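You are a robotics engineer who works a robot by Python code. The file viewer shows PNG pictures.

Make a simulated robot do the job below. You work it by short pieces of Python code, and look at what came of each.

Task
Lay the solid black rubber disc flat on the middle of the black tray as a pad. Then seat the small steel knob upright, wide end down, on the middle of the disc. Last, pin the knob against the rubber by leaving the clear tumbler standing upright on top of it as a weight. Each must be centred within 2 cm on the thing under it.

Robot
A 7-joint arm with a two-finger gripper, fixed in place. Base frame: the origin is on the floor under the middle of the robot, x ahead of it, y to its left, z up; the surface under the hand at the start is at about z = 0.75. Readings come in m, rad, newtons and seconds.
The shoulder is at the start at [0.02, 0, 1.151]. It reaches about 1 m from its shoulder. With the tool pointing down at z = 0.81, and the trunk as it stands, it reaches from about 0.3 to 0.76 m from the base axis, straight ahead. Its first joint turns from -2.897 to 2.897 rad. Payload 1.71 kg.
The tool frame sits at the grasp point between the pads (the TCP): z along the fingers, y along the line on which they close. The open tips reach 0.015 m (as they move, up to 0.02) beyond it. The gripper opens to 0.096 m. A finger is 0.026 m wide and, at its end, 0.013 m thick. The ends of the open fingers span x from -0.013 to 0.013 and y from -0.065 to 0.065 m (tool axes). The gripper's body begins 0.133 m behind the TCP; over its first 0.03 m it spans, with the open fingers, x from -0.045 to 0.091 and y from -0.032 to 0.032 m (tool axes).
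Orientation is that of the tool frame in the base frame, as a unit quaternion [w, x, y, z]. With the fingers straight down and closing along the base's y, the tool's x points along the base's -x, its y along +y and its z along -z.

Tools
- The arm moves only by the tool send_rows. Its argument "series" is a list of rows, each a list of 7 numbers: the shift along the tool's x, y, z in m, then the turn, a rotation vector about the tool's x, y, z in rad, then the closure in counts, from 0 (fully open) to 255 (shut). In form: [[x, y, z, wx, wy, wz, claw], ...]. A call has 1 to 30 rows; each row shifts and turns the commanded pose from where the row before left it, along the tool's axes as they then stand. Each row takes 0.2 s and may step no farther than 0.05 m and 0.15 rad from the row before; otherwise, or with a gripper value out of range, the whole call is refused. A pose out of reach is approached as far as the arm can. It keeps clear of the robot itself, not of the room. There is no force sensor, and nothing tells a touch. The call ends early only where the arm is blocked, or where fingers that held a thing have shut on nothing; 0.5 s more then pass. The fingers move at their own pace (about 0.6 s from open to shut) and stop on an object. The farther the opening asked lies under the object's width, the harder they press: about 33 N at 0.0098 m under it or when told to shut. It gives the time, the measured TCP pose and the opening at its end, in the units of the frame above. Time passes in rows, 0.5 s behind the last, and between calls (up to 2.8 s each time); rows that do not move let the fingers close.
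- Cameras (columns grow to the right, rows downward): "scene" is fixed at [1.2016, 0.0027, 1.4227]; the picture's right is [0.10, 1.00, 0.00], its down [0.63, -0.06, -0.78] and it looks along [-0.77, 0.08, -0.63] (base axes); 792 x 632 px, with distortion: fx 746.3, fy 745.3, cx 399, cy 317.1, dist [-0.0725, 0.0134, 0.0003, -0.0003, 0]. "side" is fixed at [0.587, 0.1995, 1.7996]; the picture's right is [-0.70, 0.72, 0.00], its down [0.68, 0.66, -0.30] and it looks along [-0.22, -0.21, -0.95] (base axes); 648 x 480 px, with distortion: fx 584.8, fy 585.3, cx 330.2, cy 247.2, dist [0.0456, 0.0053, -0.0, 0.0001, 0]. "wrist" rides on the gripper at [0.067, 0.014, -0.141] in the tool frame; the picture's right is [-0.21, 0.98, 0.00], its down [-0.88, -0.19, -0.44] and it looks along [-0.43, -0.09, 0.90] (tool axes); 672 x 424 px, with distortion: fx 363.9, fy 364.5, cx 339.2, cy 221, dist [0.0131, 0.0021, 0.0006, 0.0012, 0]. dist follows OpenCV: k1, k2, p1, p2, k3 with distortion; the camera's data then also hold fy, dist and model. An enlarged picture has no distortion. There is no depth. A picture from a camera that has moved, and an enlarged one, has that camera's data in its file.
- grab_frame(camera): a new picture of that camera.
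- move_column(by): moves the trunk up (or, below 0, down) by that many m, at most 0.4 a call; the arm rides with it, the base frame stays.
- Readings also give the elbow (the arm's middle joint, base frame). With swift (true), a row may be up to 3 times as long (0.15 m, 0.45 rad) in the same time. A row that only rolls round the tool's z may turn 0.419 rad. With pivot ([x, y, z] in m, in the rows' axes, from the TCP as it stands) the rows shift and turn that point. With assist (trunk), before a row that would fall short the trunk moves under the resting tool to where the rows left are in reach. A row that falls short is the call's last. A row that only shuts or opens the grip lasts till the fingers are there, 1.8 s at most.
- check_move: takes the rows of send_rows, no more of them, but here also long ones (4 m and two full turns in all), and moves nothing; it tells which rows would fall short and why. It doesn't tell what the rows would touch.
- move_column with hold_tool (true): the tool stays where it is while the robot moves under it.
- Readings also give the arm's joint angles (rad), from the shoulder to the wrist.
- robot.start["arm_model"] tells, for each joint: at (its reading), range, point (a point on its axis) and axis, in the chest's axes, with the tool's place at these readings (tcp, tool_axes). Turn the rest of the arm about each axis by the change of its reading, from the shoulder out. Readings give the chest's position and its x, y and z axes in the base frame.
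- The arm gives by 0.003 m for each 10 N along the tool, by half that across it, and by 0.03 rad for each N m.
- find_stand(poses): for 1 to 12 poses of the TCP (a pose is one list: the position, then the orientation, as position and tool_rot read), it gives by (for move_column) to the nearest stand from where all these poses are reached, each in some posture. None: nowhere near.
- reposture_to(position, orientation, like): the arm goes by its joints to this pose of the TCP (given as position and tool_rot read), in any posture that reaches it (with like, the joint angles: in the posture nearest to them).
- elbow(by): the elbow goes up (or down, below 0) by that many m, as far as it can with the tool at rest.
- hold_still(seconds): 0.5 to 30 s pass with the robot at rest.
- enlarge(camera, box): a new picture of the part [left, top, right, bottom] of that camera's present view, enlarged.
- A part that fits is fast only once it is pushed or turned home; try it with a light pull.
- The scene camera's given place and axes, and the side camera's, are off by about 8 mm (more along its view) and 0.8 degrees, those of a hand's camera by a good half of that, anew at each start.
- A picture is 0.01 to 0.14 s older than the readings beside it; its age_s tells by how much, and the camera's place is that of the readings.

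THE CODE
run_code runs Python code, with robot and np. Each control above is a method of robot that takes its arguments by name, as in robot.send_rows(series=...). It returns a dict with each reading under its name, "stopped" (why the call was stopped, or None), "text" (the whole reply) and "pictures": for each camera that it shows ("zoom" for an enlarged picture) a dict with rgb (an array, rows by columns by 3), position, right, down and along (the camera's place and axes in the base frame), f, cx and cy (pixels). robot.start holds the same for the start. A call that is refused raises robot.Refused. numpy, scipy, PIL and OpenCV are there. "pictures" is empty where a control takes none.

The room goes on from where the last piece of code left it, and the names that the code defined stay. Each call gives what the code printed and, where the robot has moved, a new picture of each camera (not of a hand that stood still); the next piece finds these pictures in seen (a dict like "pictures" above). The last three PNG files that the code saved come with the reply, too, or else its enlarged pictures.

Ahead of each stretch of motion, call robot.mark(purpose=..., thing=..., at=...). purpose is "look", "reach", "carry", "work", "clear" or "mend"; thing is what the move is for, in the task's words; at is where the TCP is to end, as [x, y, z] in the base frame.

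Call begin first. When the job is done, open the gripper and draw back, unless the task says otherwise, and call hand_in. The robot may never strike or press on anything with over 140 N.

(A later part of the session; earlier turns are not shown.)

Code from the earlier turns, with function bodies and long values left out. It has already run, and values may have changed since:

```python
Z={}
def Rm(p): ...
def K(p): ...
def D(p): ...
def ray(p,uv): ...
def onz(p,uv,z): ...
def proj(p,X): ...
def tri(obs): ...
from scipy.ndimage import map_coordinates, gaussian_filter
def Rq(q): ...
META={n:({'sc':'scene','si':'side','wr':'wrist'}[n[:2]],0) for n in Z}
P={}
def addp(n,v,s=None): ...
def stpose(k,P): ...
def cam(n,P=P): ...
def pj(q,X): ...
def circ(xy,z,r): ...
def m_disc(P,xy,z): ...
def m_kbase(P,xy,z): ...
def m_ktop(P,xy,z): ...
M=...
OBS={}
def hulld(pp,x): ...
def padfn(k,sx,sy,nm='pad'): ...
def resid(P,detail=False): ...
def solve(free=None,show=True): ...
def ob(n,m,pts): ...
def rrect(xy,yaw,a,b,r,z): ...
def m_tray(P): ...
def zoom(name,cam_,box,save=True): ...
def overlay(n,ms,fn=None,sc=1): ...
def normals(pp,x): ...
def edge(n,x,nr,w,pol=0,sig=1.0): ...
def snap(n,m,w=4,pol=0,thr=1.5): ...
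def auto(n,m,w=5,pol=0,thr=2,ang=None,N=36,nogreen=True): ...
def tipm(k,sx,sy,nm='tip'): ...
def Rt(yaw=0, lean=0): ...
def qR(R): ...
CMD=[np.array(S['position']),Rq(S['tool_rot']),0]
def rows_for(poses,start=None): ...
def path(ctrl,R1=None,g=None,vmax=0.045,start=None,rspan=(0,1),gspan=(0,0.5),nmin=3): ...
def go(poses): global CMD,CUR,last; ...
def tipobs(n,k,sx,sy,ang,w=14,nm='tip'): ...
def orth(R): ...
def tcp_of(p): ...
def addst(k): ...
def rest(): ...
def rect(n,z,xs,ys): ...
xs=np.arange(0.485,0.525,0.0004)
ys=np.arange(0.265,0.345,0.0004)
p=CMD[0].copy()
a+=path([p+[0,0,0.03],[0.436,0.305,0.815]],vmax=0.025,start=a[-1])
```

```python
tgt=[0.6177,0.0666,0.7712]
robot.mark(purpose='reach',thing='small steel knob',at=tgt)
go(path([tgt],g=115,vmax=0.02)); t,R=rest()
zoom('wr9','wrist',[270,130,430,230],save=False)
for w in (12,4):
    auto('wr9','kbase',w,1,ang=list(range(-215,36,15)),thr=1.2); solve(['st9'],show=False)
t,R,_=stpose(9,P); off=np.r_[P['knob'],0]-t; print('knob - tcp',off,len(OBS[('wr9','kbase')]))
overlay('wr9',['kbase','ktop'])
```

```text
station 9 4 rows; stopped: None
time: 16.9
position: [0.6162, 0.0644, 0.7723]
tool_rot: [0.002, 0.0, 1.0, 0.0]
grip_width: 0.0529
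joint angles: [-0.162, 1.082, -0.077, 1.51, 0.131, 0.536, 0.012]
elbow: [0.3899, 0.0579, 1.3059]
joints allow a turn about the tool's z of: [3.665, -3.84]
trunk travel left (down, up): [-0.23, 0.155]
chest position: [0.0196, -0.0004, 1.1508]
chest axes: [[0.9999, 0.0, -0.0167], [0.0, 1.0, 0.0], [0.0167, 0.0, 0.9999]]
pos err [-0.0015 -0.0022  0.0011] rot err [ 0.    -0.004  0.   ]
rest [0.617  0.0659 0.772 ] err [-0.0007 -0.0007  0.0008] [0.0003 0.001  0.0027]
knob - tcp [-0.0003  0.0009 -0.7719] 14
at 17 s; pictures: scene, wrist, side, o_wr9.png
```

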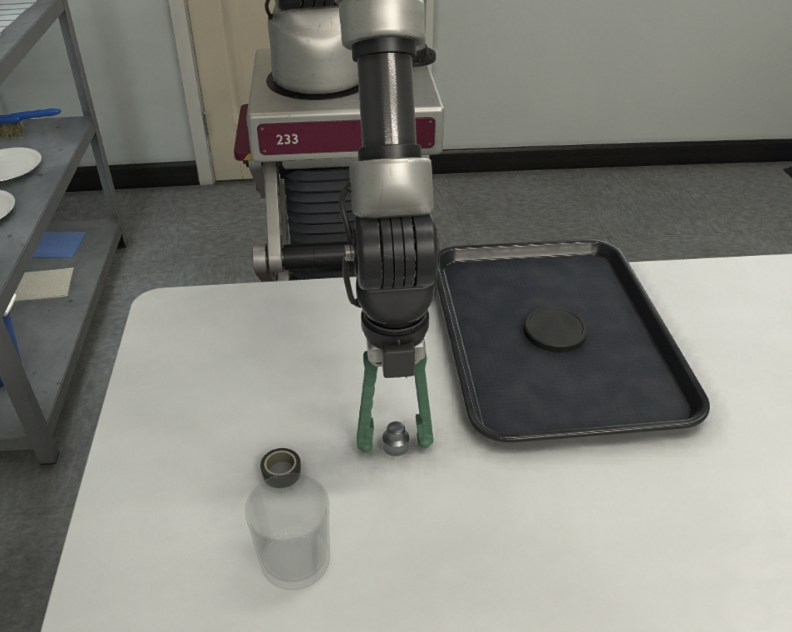

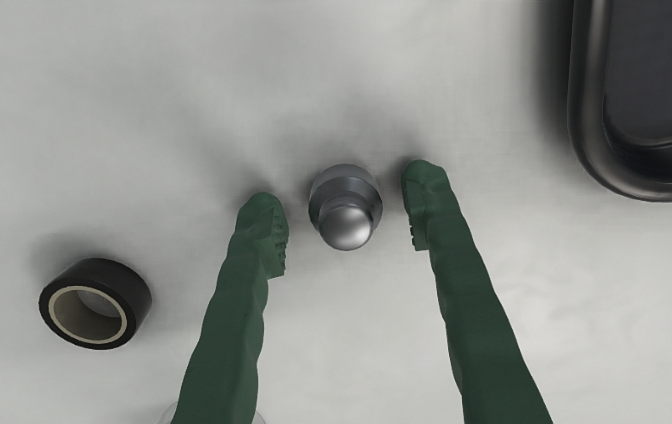

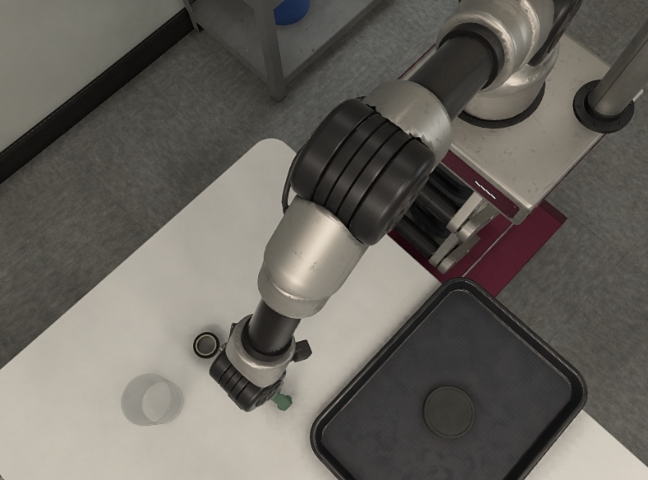

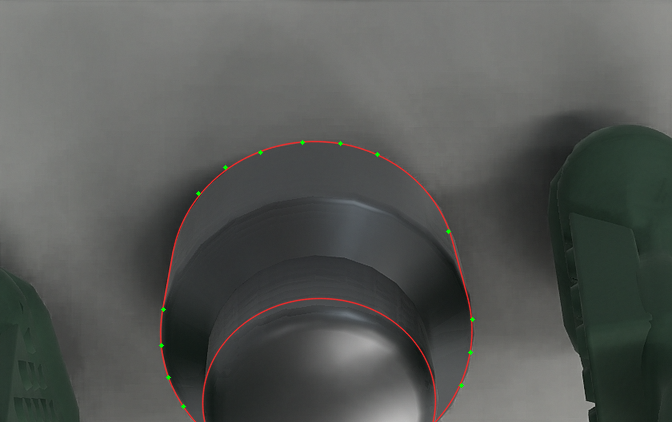

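```python
go([(CMD[0],CMD[1],193)]); rest()
zoom('wr10','wrist',[260,148,430,258]); zoom('sc10','scene',[346,390,446,470])
```

```text
station 10 1 rows; stopped: None
time: 17.4
position: [0.6158, 0.0647, 0.7724]
tool_rot: [0.001, 0.0, 1.0, 0.0]
grip_width: 0.0319
joint angles: [-0.162, 1.08, -0.079, 1.511, 0.131, 0.536, 0.014]
elbow: [0.39, 0.0612, 1.3036]
joints allow a turn about the tool's z of: [3.665, -3.84]
trunk travel left (down, up): [-0.23, 0.155]
chest position: [0.0197, -0.0004, 1.1508]
chest axes: [[0.9999, 0.0, -0.0168], [0.0, 1.0, 0.0], [0.0168, 0.0, 0.9999]]
pos err [-0.0019 -0.0019  0.0012] rot err [ 0.    -0.002  0.   ]
rest [0.6166 0.0662 0.7721] err [-0.0011 -0.0004  0.0009] [0.0002 0.0019 0.0029]
at 17 s; pictures: scene, wrist, side, wr10.png, sc10.png
```

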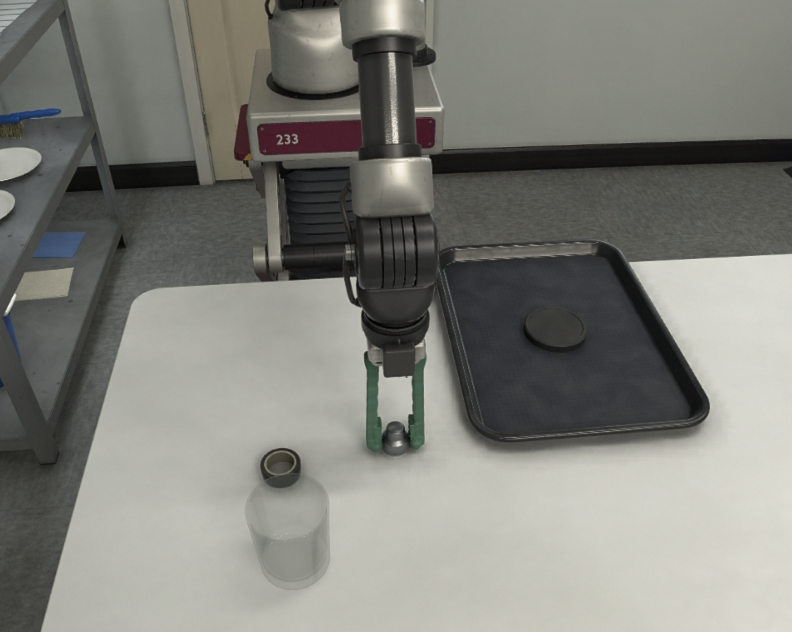

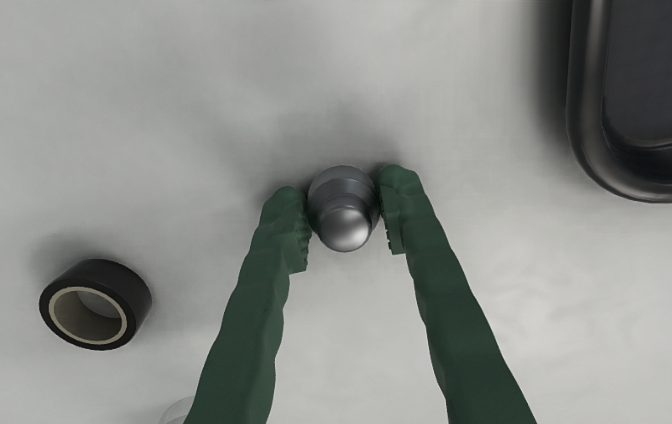

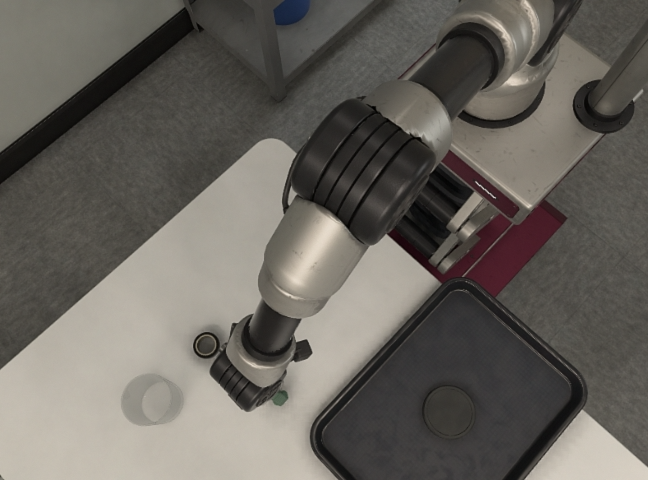

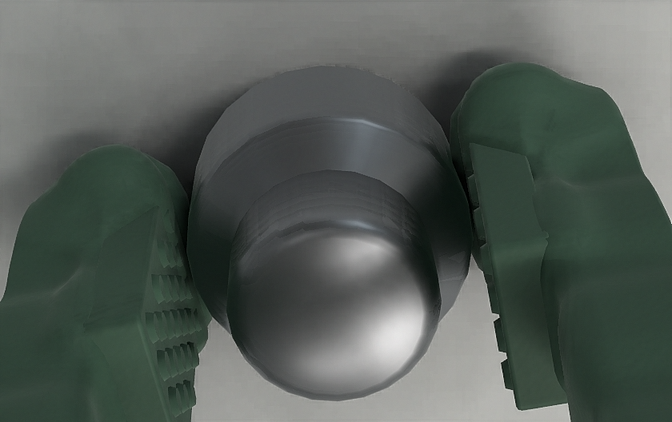

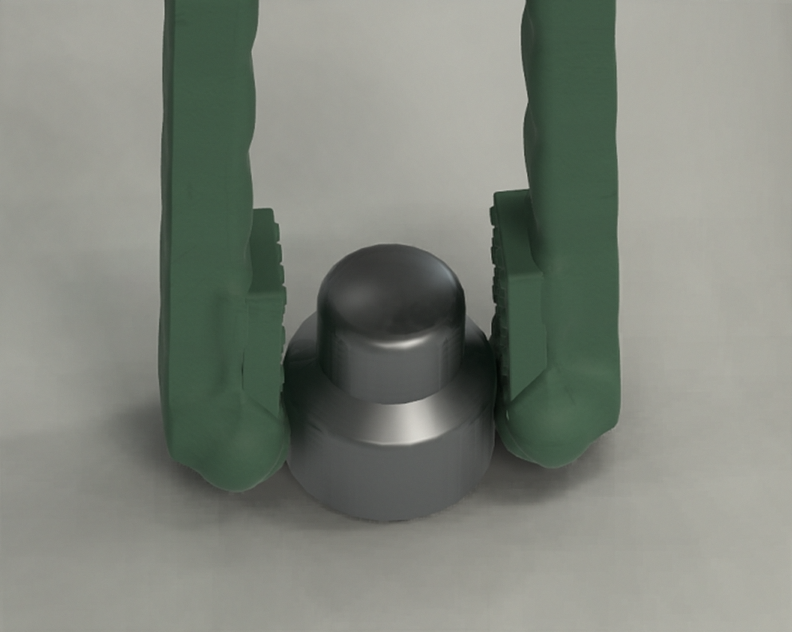

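```python
robot.mark(purpose='carry',thing='small steel knob',at=[0.4337,0.3078,0.786])
ps=path([[0.6177,0.0666,0.875],[0.4337,0.3078,0.895],[0.4337,0.3078,0.806]],Rt())
c=robot.check_move(series=rows_for(ps))['text']; print(c)
if c.startswith('every'): go(ps)
rest(); zoom('wr11','wrist',[215,85,475,310]); zoom('wr11k','wrist',[260,148,430,258]); zoom('sc11','scene',[505,280,605,360])
```

```text
every row is in reach
station 11 11 rows; stopped: None
time: 20.1
position: [0.4339, 0.3072, 0.8076]
tool_rot: [0.001, 0.0, 1.0, 0.001]
grip_width: 0.0319
joint angles: [-0.744, 0.902, -0.112, 1.864, 0.213, 0.37, 0.476]
elbow: [0.2741, 0.2255, 1.3711]
joints allow a turn about the tool's z of: [3.316, -4.538]
trunk travel left (down, up): [-0.23, 0.155]
chest position: [0.0197, -0.0002, 1.1508]
chest axes: [[0.9999, 0.0, -0.0168], [0.0, 1.0, -0.0002], [0.0168, 0.0002, 0.9999]]
pos err [ 0.0002 -0.0006  0.0016] rot err [ 0.002 -0.002  0.   ]
rest [0.4333 0.3067 0.8074] err [-0.0004 -0.0011  0.0014] [ 0.0012 -0.      0.0021]
at 20 s; pictures: scene, wrist, side, wr11.png, wr11k.png, sc11.png
```

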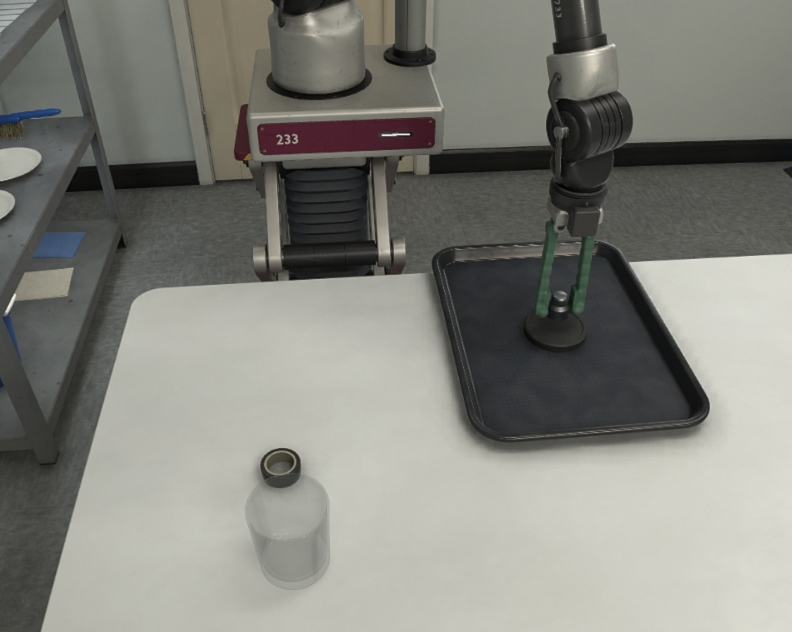

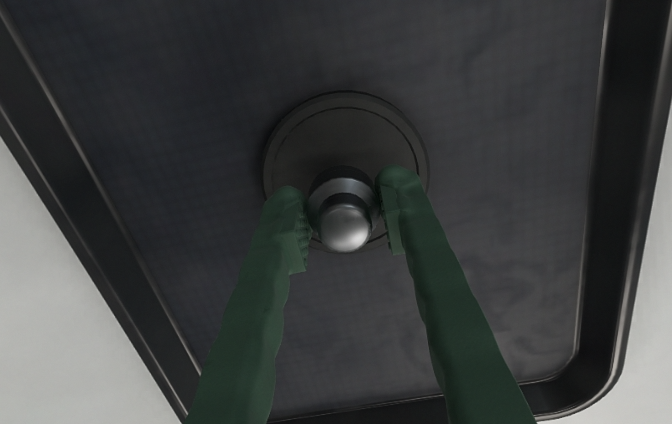

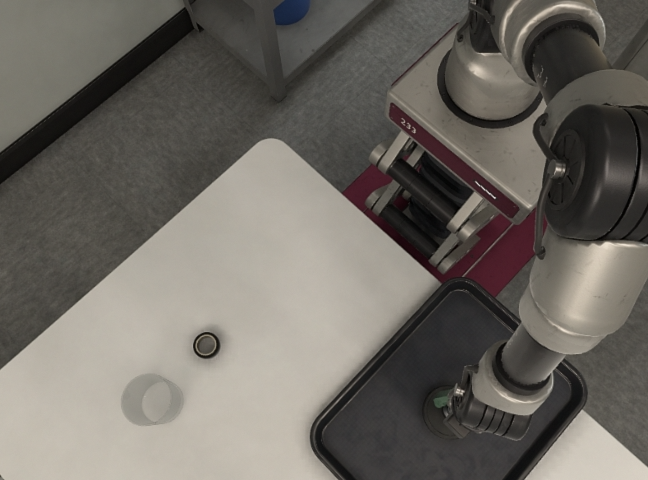

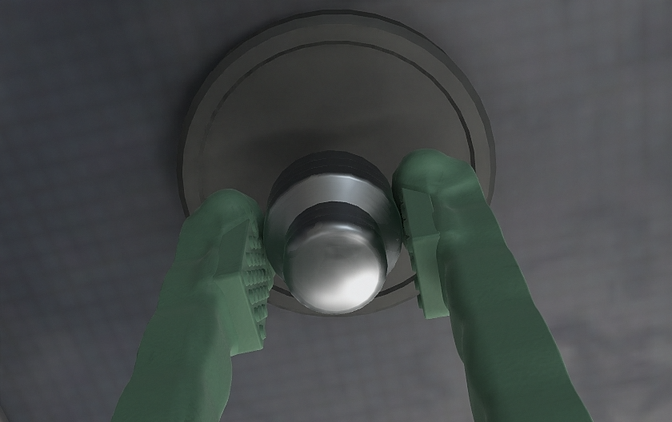

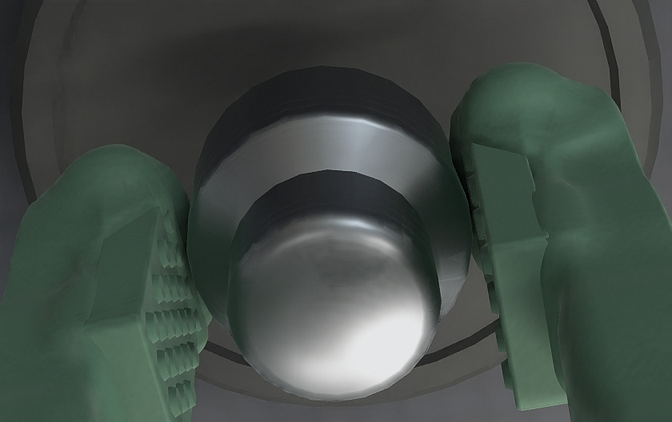

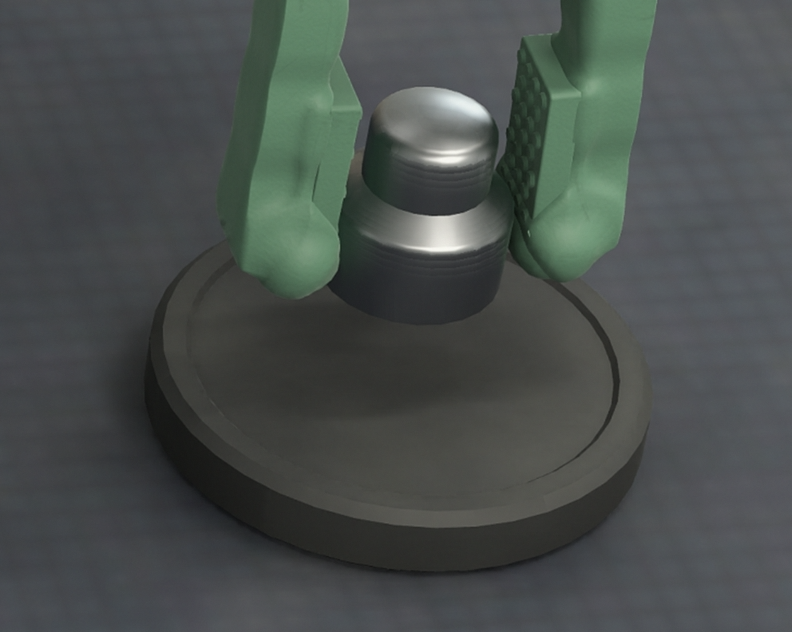

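```python
tgt=[0.4337,0.3085,0.7848]
robot.mark(purpose='carry',thing='small steel knob',at=tgt)
go(path([tgt],vmax=0.008)); rest()
zoom('wr12k','wrist',[260,148,430,258]); zoom('sc12','scene',[505,280,605,360])
```

```text
station 12 4 rows; stopped: None
time: 21.2
position: [0.4336, 0.3075, 0.7878]
tool_rot: [0.001, 0.0, 1.0, 0.002]
grip_width: 0.0319
joint angles: [-0.737, 0.948, -0.101, 1.845, 0.218, 0.342, 0.471]
elbow: [0.2816, 0.2348, 1.3535]
joints allow a turn about the tool's z of: [3.316, -4.538]
trunk travel left (down, up): [-0.23, 0.155]
chest position: [0.0191, -0.0007, 1.1509]
chest axes: [[0.9999, 0.0, -0.0162], [0.0, 1.0, 0.0002], [0.0162, -0.0002, 0.9999]]
pos err [-0.0001 -0.001   0.003 ] rot err [ 0.004 -0.002  0.   ]
rest [0.433  0.3078 0.7877] err [-0.0007 -0.0007  0.0029] [ 0.0023 -0.0008  0.0027]
at 21 s; pictures: scene, wrist, side, wr12k.png, sc12.png
```

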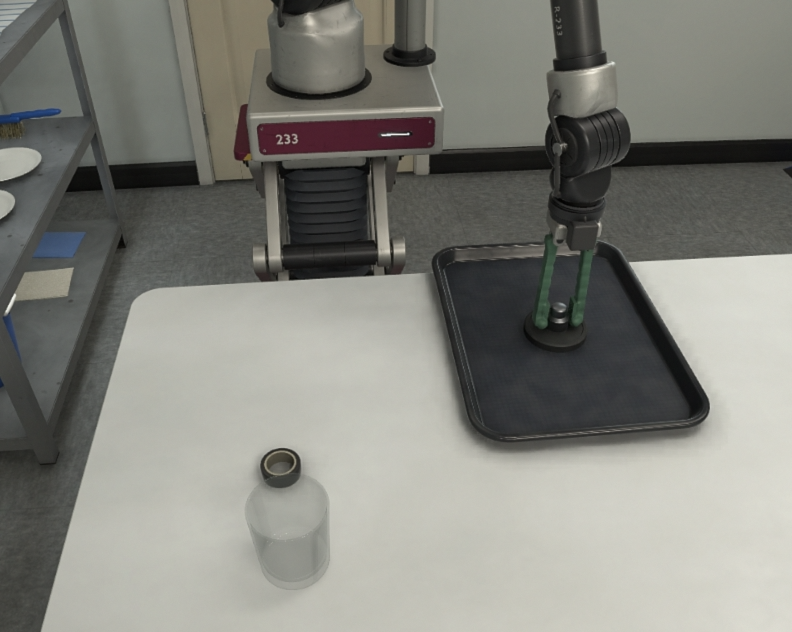

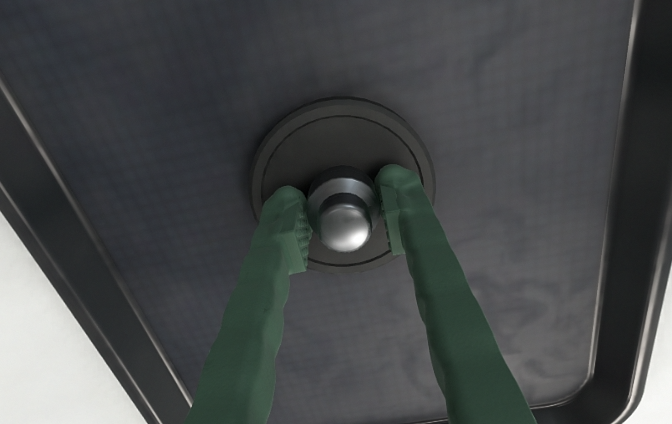

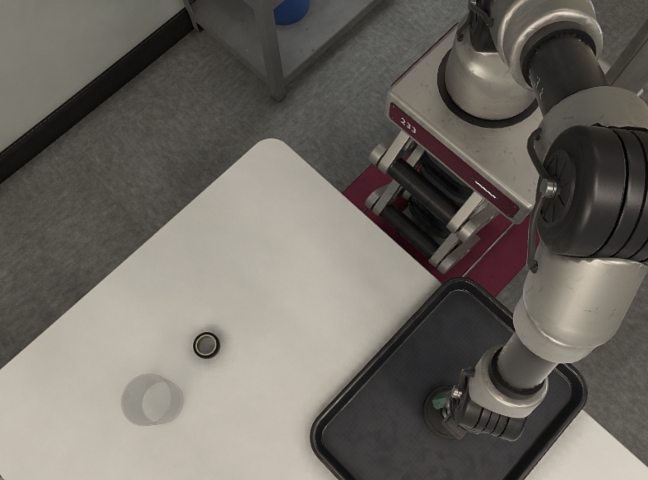

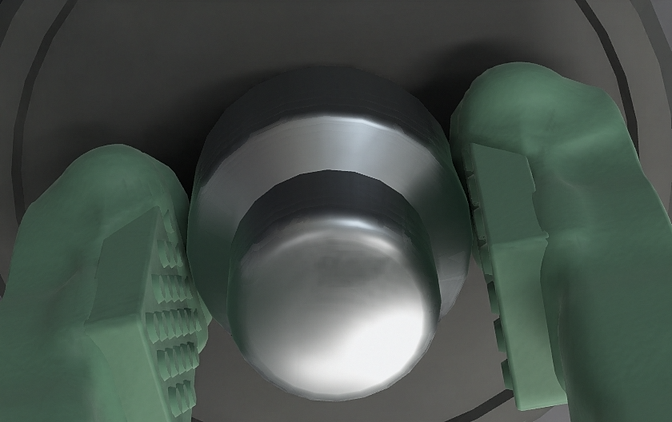

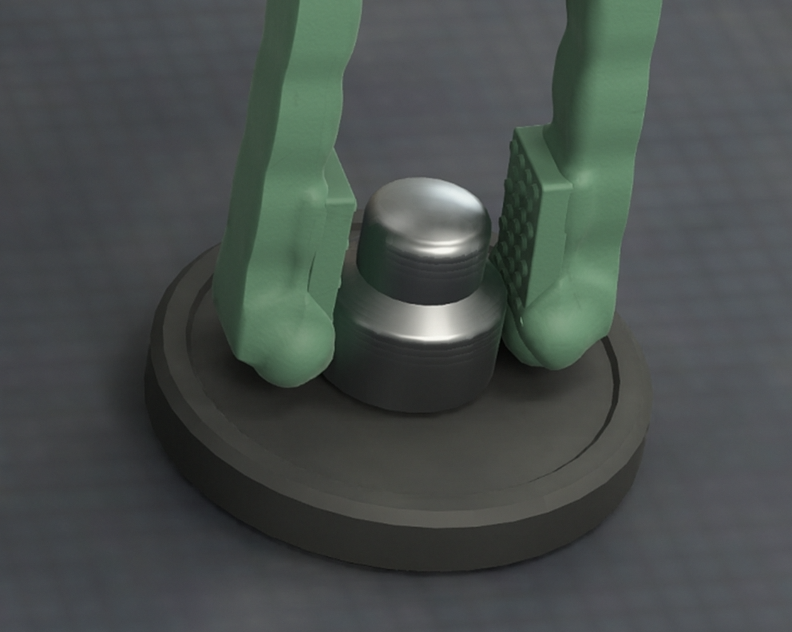

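```python
p=CMD[0].copy()
robot.mark(purpose='clear',thing='small steel knob',at=[0.435,0.307,0.84])
a=[(p,CMD[1],105)]; a+=path([p+[0,0,0.04],[0.435,0.307,0.84]],vmax=0.025,start=a[-1])
go(a); rest(); zoom('wr13','wrist',[245,75,455,235],save=False)
if last['stopped'] is None and last['grip_width']>0.05:
    robot.mark(purpose='reach',thing='clear tumbler',at=[0.7626,-0.0517,0.839])
    ps=path([[0.46,0.28,0.93],[0.745,-0.045,0.97],[0.758,-0.0517,0.885]],Rt(0,10),g=0,gspan=(0.05,0.5),rspan=(0.05,0.8))
    c=robot.check_move(series=rows_for(ps+[([0.7626,-0.0517,0.835],Rt(0,10),0)]))['text']; print(c)
    if c.startswith('every'): go(ps)
```

```text
station 13 4 rows; stopped: None
time: 22.8
position: [0.4334, 0.3072, 0.8401]
tool_rot: [0.0, 0.0, 1.0, 0.002]
grip_width: 0.0565
joint angles: [-0.749, 0.834, -0.122, 1.878, 0.202, 0.424, 0.482]
elbow: [0.2584, 0.2176, 1.3943]
joints allow a turn about the tool's z of: [3.316, -4.538]
trunk travel left (down, up): [-0.23, 0.155]
chest position: [0.0197, -0.0002, 1.1508]
chest axes: [[0.9999, 0.0, -0.0168], [0.0, 1.0, -0.0002], [0.0168, 0.0002, 0.9999]]
pos err [-0.0016  0.0002  0.0001] rot err [0.004 0.    0.   ]
rest [0.4334 0.3064 0.8387] err [-0.0016 -0.0006 -0.0013] [0.0035 0.0006 0.0019]
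every row is in reach
station 14 15 rows; stopped: None
time: 26.2
position: [0.7568, -0.0532, 0.887]
tool_rot: [0.085, 0.001, 0.996, 0.0]
grip_width: 0.096
joint angles: [0.031, 1.082, -0.098, 1.079, 0.138, 0.799, -0.155]
elbow: [0.3946, -0.0162, 1.3069]
joints allow a turn about the tool's z of: [3.491, -3.316]
trunk travel left (down, up): [-0.23, 0.155]
chest position: [0.0197, -0.0005, 1.1503]
chest axes: [[0.9999, 0.0, -0.0168], [0.0, 1.0, 0.0], [0.0168, 0.0, 0.9999]]
pos err [-0.0012 -0.0015  0.002 ] rot err [ 0.0002  0.0043 -0.002 ]
at 26 s; pictures: scene, wrist, side, 131_zoom.png
```

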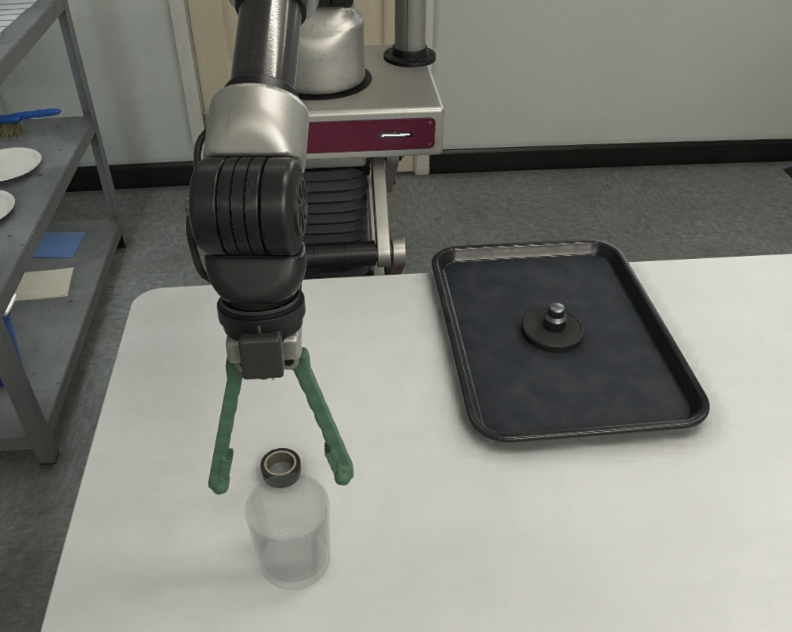

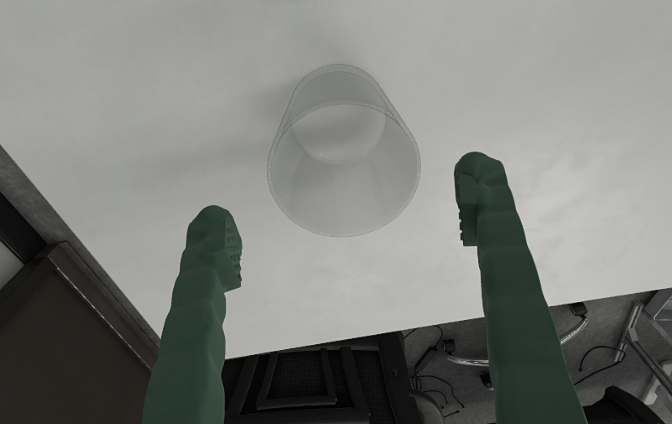

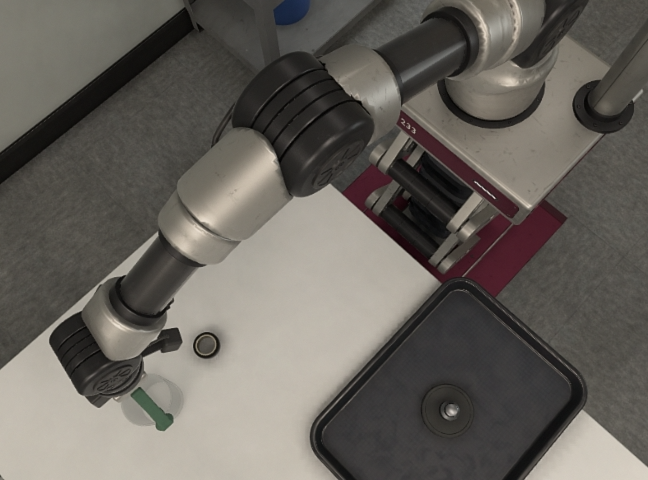

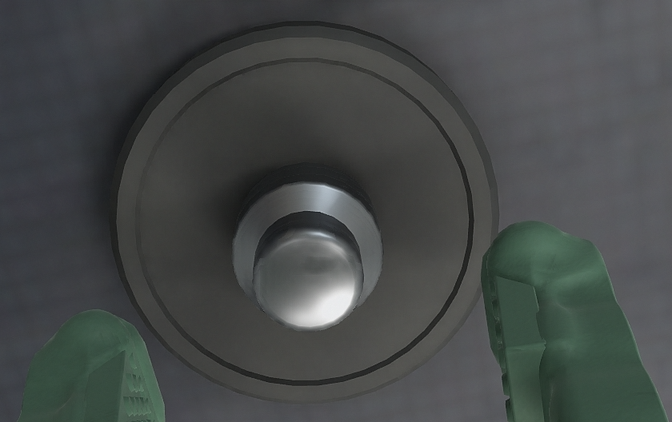

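```python
rest()
zoom('wr14','wrist',[190,50,500,250],save=False); zoom('sc14','scene',[505,285,605,365],save=False); zoom('si14','side',[405,378,495,446],save=False); zoom('sc14t','scene',[180,430,390,600],save=False)
addp('disc3',[0.434,0.305],.05); M['disc3']=lambda P:m_disc(P,P['disc3'],P['zt'][0]+P['disc2'][2])
addp('knob3',[0.434,0.305,0.0156],[.05,.05,.0006])
M['kbase3']=lambda P:m_kbase(P,P['knob3'][:2],P['zt'][0]+P['knob3'][2]); M['ktop3']=lambda P:m_ktop(P,P['knob3'][:2],P['zt'][0]+P['knob3'][2])
M['ksh3']=lambda P:circ(P['knob3'][:2],P['zt'][0]+P['knob3'][2]+P['knobg'][1],P['knobg'][0]-0.0001)
FREE=lambda:[n for n in P if not n.startswith('st') or any(META[k[0]][1]==int(n[2:]) and (META[k[0]][0]=='wrist' or k[1].startswith('tip')) for k in OBS)]
for w in (12,6,4):
    for n in ('sc14','si14','wr13'): auto(n,'disc3',w,0,thr=1.0,nogreen=(n=='wr13'))
    auto('wr13','ksh3',w,0,thr=1.5,N=24,nogreen=False,ang=range(-225,46,15)); auto('wr13','ktop3',w,0,ang=[60,75,90,105,120],nogreen=False)
    auto('sc14','ktop3',w,0,ang=range(-165,-10,15),nogreen=False); auto('sc14','kbase3',w,0,ang=range(-20,200,15),thr=1,nogreen=False)
    auto('wr14','ttop',min(w,6),1,ang=range(-15,196,15),thr=1); auto('wr14','tbot',min(w,6),1,ang=range(-150,-29,15),thr=1)
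    tipobs('sc14t',14,-1,1,[45,65,85],w+4); tipobs('sc14t',14,-1,-1,[95,115,135],w+4)
    solve(FREE() if w==4 else ['disc3','knob3','st13','st14'],show=(w==4))
overlay('wr14',['ttop','tbot']);overlay('sc14',['disc3','kbase3','ktop3']);overlay('wr13',['disc3','ksh3','ktop3'])
```

```text
rest [ 0.7565 -0.0532  0.8851] err [-0.0015 -0.0015  0.0001] [ 0.0003  0.005  -0.0022]
cost 149.43660598100053
scene [ 0.0054 -0.0009 -0.0041  0.0014  0.0051 -0.0018] +- [0.0009 0.002  0.0014 0.001  0.001  0.0008]
side [-0.0059  0.0015  0.0077 -0.0046 -0.01   -0.0032] +- [0.0025 0.0019 0.002  0.0018 0.0023 0.0011]
wrist [-0.0029  0.0019  0.0067  0.0027 -0.0003  0.0038] +- [0.0002 0.001  0.0019 0.0017 0.0013 0.0008]
st0 [ 0.0006 -0.0001 -0.0005 -0.0006 -0.0004  0.0006] +- [0.0004 0.0003 0.0003 0.0011 0.0013 0.001 ]
zt [0.7495] +- [0.0022]
disc [ 0.4061 -0.1582] +- [0.0004 0.0004]
discg [0.0436 0.0143 0.0019 0.037 ] +- [0.0001 0.0008 0.0005 0.01  ]
knob [0.6169 0.0661] +- [0.0003 0.0003]
knobg [0.0157 0.0175 0.0107 0.0332 0.0018] +- [0.0001 0.0004 0.0002 0.0006 0.0006]
tape [ 0.6449 -0.068 ] +- [0.0003 0.0003]
tapeg [0.018  0.0179] +- [0.0001 0.0003]
tumb [ 0.7617 -0.0516] +- [0.0004 0.0003]
tumbg [0.0345 0.0396 0.0933] +- [0.0001 0.0001 0.0004]
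pad [ 0.0086  0.0413 -0.0245] +- [0.0002 0.0002 0.0022]
tray [0.4341 0.3074 0.0021] +- [0.0004 0.0004 0.0013]
trayg [0.2052 0.1527 0.0477 0.0185 0.0032] +- [0.0004 0.0003 0.0008 0.0004 0.0009]
trayf [0.184  0.1316 0.0231 0.0049] +- [0.0005 0.0003 0.001  0.0007]
tip [0.0065 0.0559 0.0055 0.0076] +- [0.0003 0.0001 0.0022 0.0002]
st1 [-0.0005 -0.0006 -0.0001 -0.0002  0.0002 -0.0008] +- [0.0003 0.0004 0.0003 0.0013 0.0014 0.0015]
disc1 [ 0.3458 -0.1661] +- [0.0004 0.0004]
st2 [ 0.0007  0.001  -0.0002 -0.0004 -0.0002 -0.0001] +- [0.0004 0.0004 0.0003 0.0014 0.0015 0.0014]
st7 [-0.0006  0.0008  0.0002  0.0006  0.0004  0.    ] +- [0.0004 0.0004 0.0004 0.0015 0.0015 0.0015]
st8 [-0.0001 -0.0001 -0.0006  0.0002 -0.0005 -0.0007] +- [0.0003 0.0003 0.0004 0.0014 0.0015 0.0013]
disc2 [0.4335 0.308  0.002 ] +- [0.0004 0.0004 0.0004]
st9 [ 0.0002 -0.0007  0.0001  0.0002 -0.      0.    ] +- [0.0003 0.0003 0.0004 0.0015 0.0015 0.0015]
st13 [-0.0003 -0.0001  0.0013  0.0001  0.0007 -0.    ] +- [0.0004 0.0003 0.0005 0.0015 0.0015 0.0015]
st14 [0.     0.0001 0.0002 0.0006 0.0002 0.0007] +- [0.0004 0.0003 0.0004 0.0012 0.0014 0.0014]
disc3 [0.4336 0.305 ] +- [0.0004 0.0004]
knob3 [0.4328 0.305  0.0147] +- [0.0004 0.0004 0.0004]
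at 26 s; pictures: o_wr14.png, o_sc14.png, o_wr13.png
```

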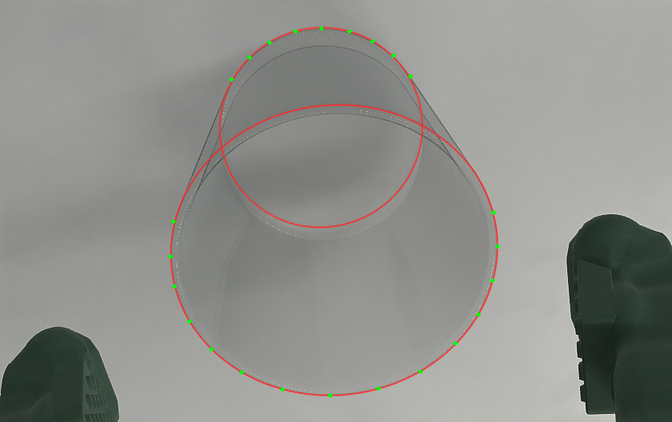

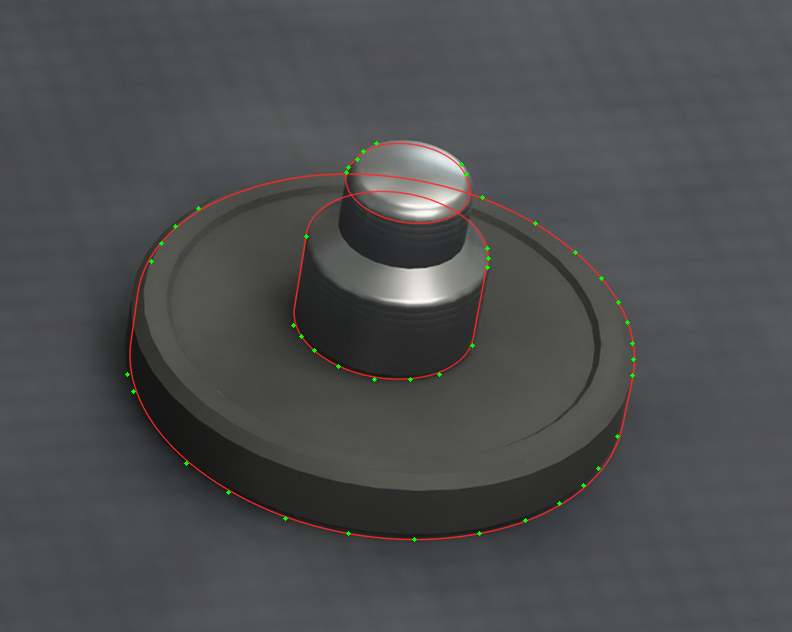

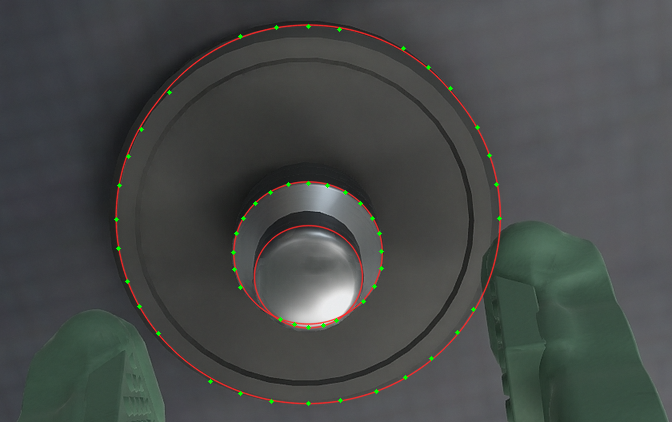

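```python
tgt=[0.7634,-0.0503,0.838]
robot.mark(purpose='reach',thing='clear tumbler',at=tgt)
go(path([tgt],vmax=0.017)); rest()
zoom('wr15','wrist',[150,70,540,330],save=False)
for w in (8,4):
    auto('wr15','ttop',w,1,ang=range(-15,196,15),thr=1); auto('wr15','tbot',w,1,ang=range(-150,-29,15),thr=1); solve(['st15'],show=False)
t,R,_=stpose(15,P); print('rim centre in tool',R.T@(np.r_[P['tumb'],P['zt'][0]+P['tumbg'][2]]-t))
overlay('wr15',['ttop','tbot'])
```

```text
station 15 4 rows; stopped: None
time: 27.4
position: [0.7623, -0.0498, 0.8381]
tool_rot: [0.085, 0.001, 0.996, 0.0]
grip_width: 0.096
joint angles: [0.031, 1.176, -0.093, 1.025, 0.14, 0.757, -0.15]
elbow: [0.4061, -0.0134, 1.269]
joints allow a turn about the tool's z of: [3.491, -3.316]
trunk travel left (down, up): [-0.23, 0.155]
chest position: [0.0197, -0.0004, 1.1503]
chest axes: [[0.9999, 0.0, -0.0168], [0.0, 1.0, 0.0], [0.0168, 0.0, 0.9999]]
pos err [-0.0011  0.0005  0.0001] rot err [ 0.0002  0.0043 -0.002 ]
rest [ 0.7628 -0.0518  0.8377] err [-0.0006 -0.0015 -0.0003] [-0.0005  0.0065  0.0003]
rim centre in tool [ 0.0001 -0.0008 -0.0059]
at 27 s; pictures: scene, wrist, side, o_wr15.png
```

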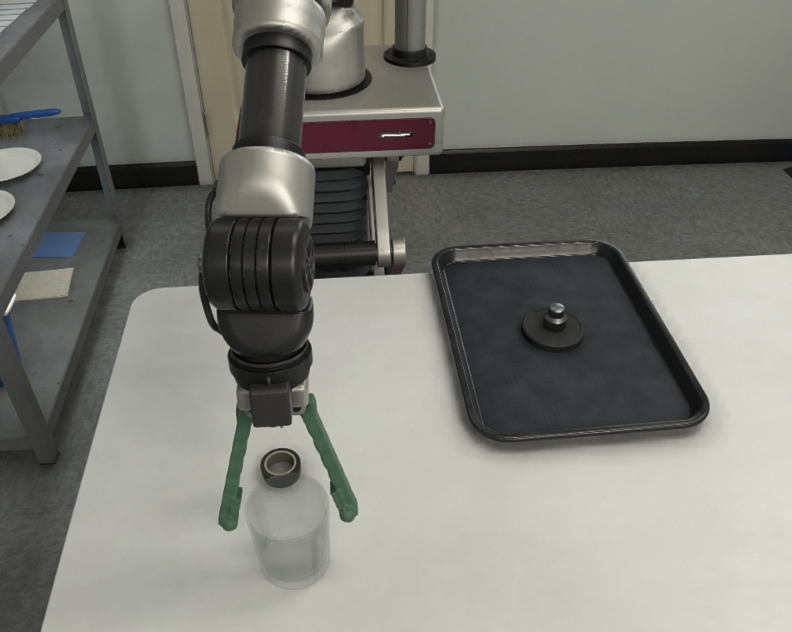

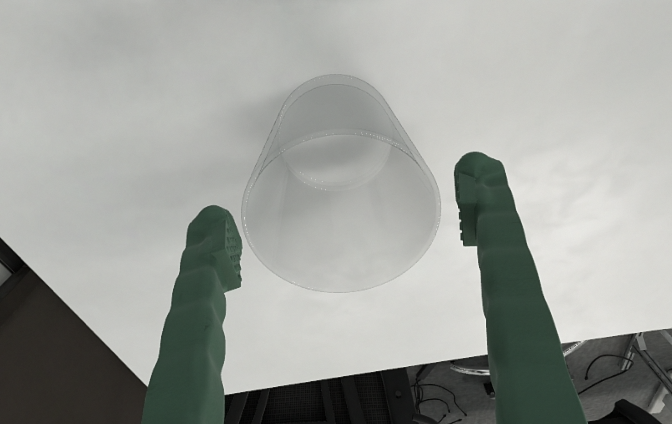

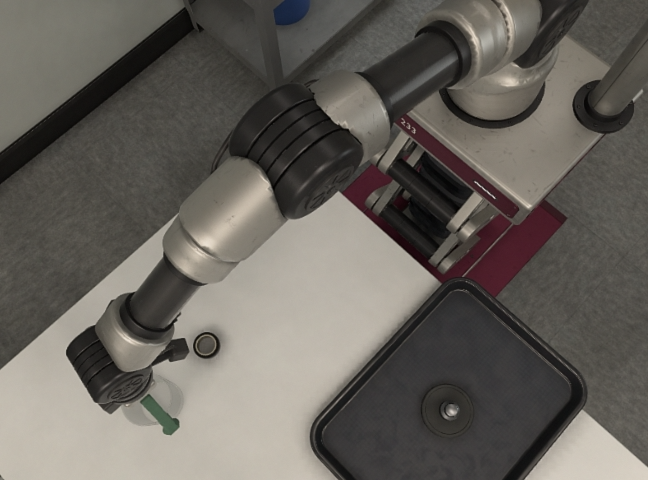

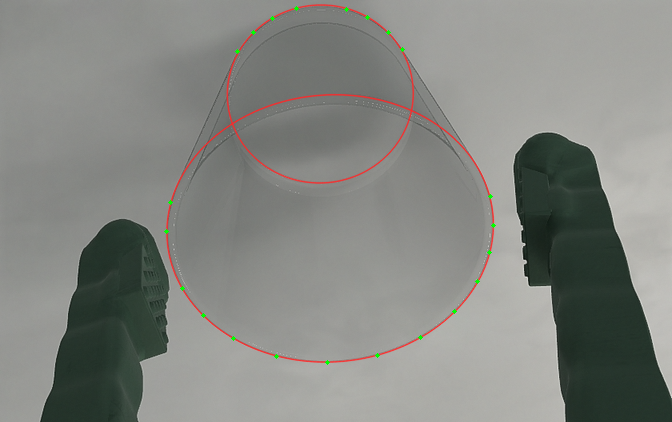

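```python
go([(CMD[0],CMD[1],56)]); rest()
zoom('wr16','wrist',[150,60,540,320]); zoom('sc16','scene',[190,440,390,600])
```

```text
station 16 1 rows; stopped: None
time: 27.9
position: [0.7624, -0.051, 0.8374]
tool_rot: [0.085, 0.001, 0.996, 0.0]
grip_width: 0.082
joint angles: [0.033, 1.178, -0.093, 1.019, 0.14, 0.763, -0.152]
elbow: [0.4055, -0.0167, 1.2681]
joints allow a turn about the tool's z of: [3.491, -3.316]
trunk travel left (down, up): [-0.23, 0.155]
chest position: [0.0197, -0.0004, 1.1503]
chest axes: [[0.9999, 0.0, -0.0168], [0.0, 1.0, 0.0], [0.0168, 0.0, 0.9999]]
pos err [-0.001  -0.0007 -0.0006] rot err [ 0.0002  0.0043 -0.002 ]
rest [ 0.7626 -0.0522  0.8374] err [-0.0008 -0.0019 -0.0006] [-0.0008  0.0065  0.0001]
at 28 s; pictures: scene, wrist, side, wr16.png, sc16.png
```

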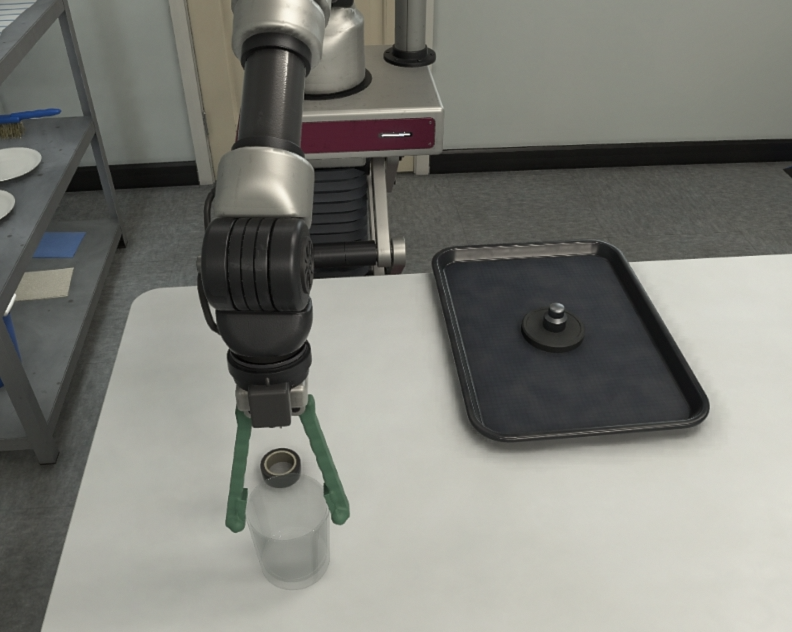

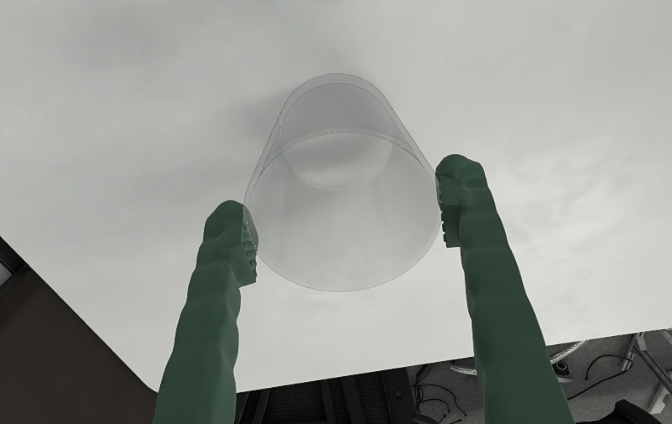

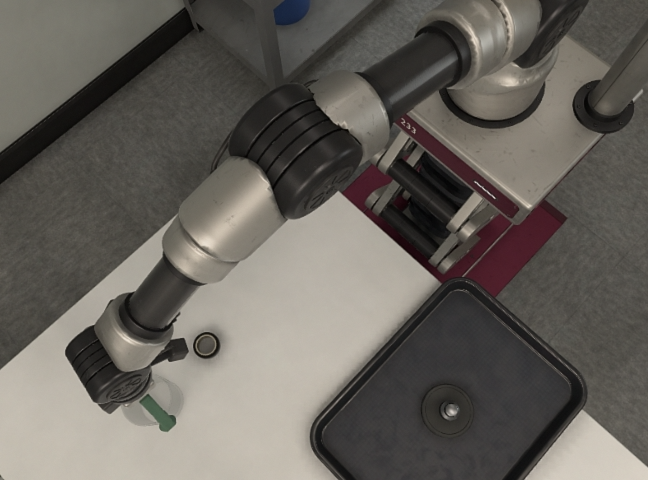

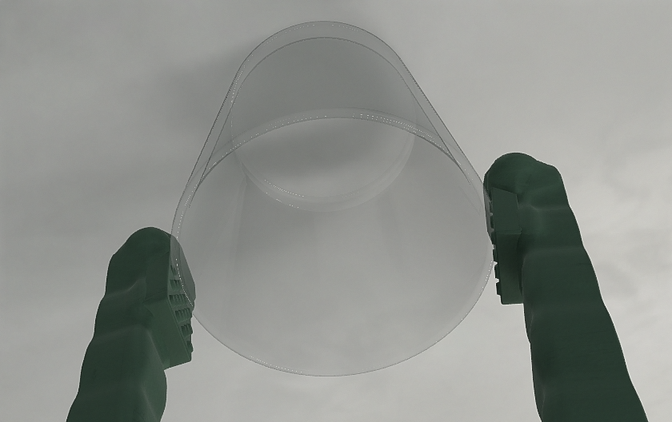

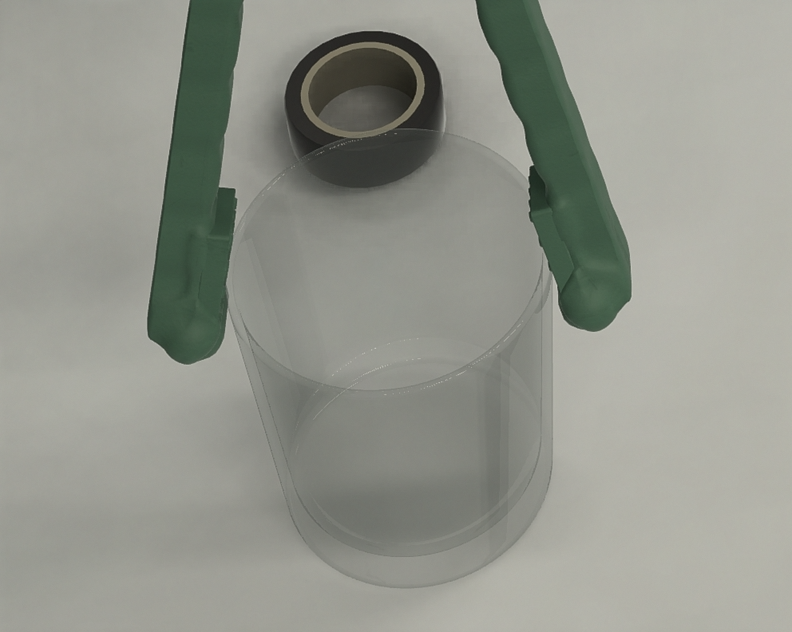

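```python
robot.mark(purpose='carry',thing='clear tumbler',at=[0.4335,0.305,0.886])
p=CMD[0].copy()
go(path([p+[0,0,0.02],p+[-0.003,0.003,0.035]],vmax=0.014)); rest()
zoom('wr17','wrist',[150,60,540,320]); zoom('sc17','scene',[180,420,390,590])
```

```text
station 17 4 rows; stopped: None
time: 29.0
position: [0.7588, -0.0473, 0.8741]
tool_rot: [0.085, 0.0, 0.996, 0.0]
grip_width: 0.082
joint angles: [0.026, 1.108, -0.096, 1.059, 0.134, 0.794, -0.145]
elbow: [0.4003, -0.0151, 1.2959]
joints allow a turn about the tool's z of: [3.491, -3.316]
trunk travel left (down, up): [-0.23, 0.155]
chest position: [0.0197, -0.0004, 1.1503]
chest axes: [[0.9999, 0.0, -0.0168], [0.0, 1.0, 0.0], [0.0168, 0.0, 0.9999]]
pos err [-0.0016 -0.      0.0011] rot err [0.     0.0043 0.    ]
rest [ 0.7592 -0.0479  0.8735] err [-0.0012 -0.0006  0.0005] [-0.0025  0.007  -0.0015]
at 29 s; pictures: scene, wrist, side, wr17.png, sc17.png
```

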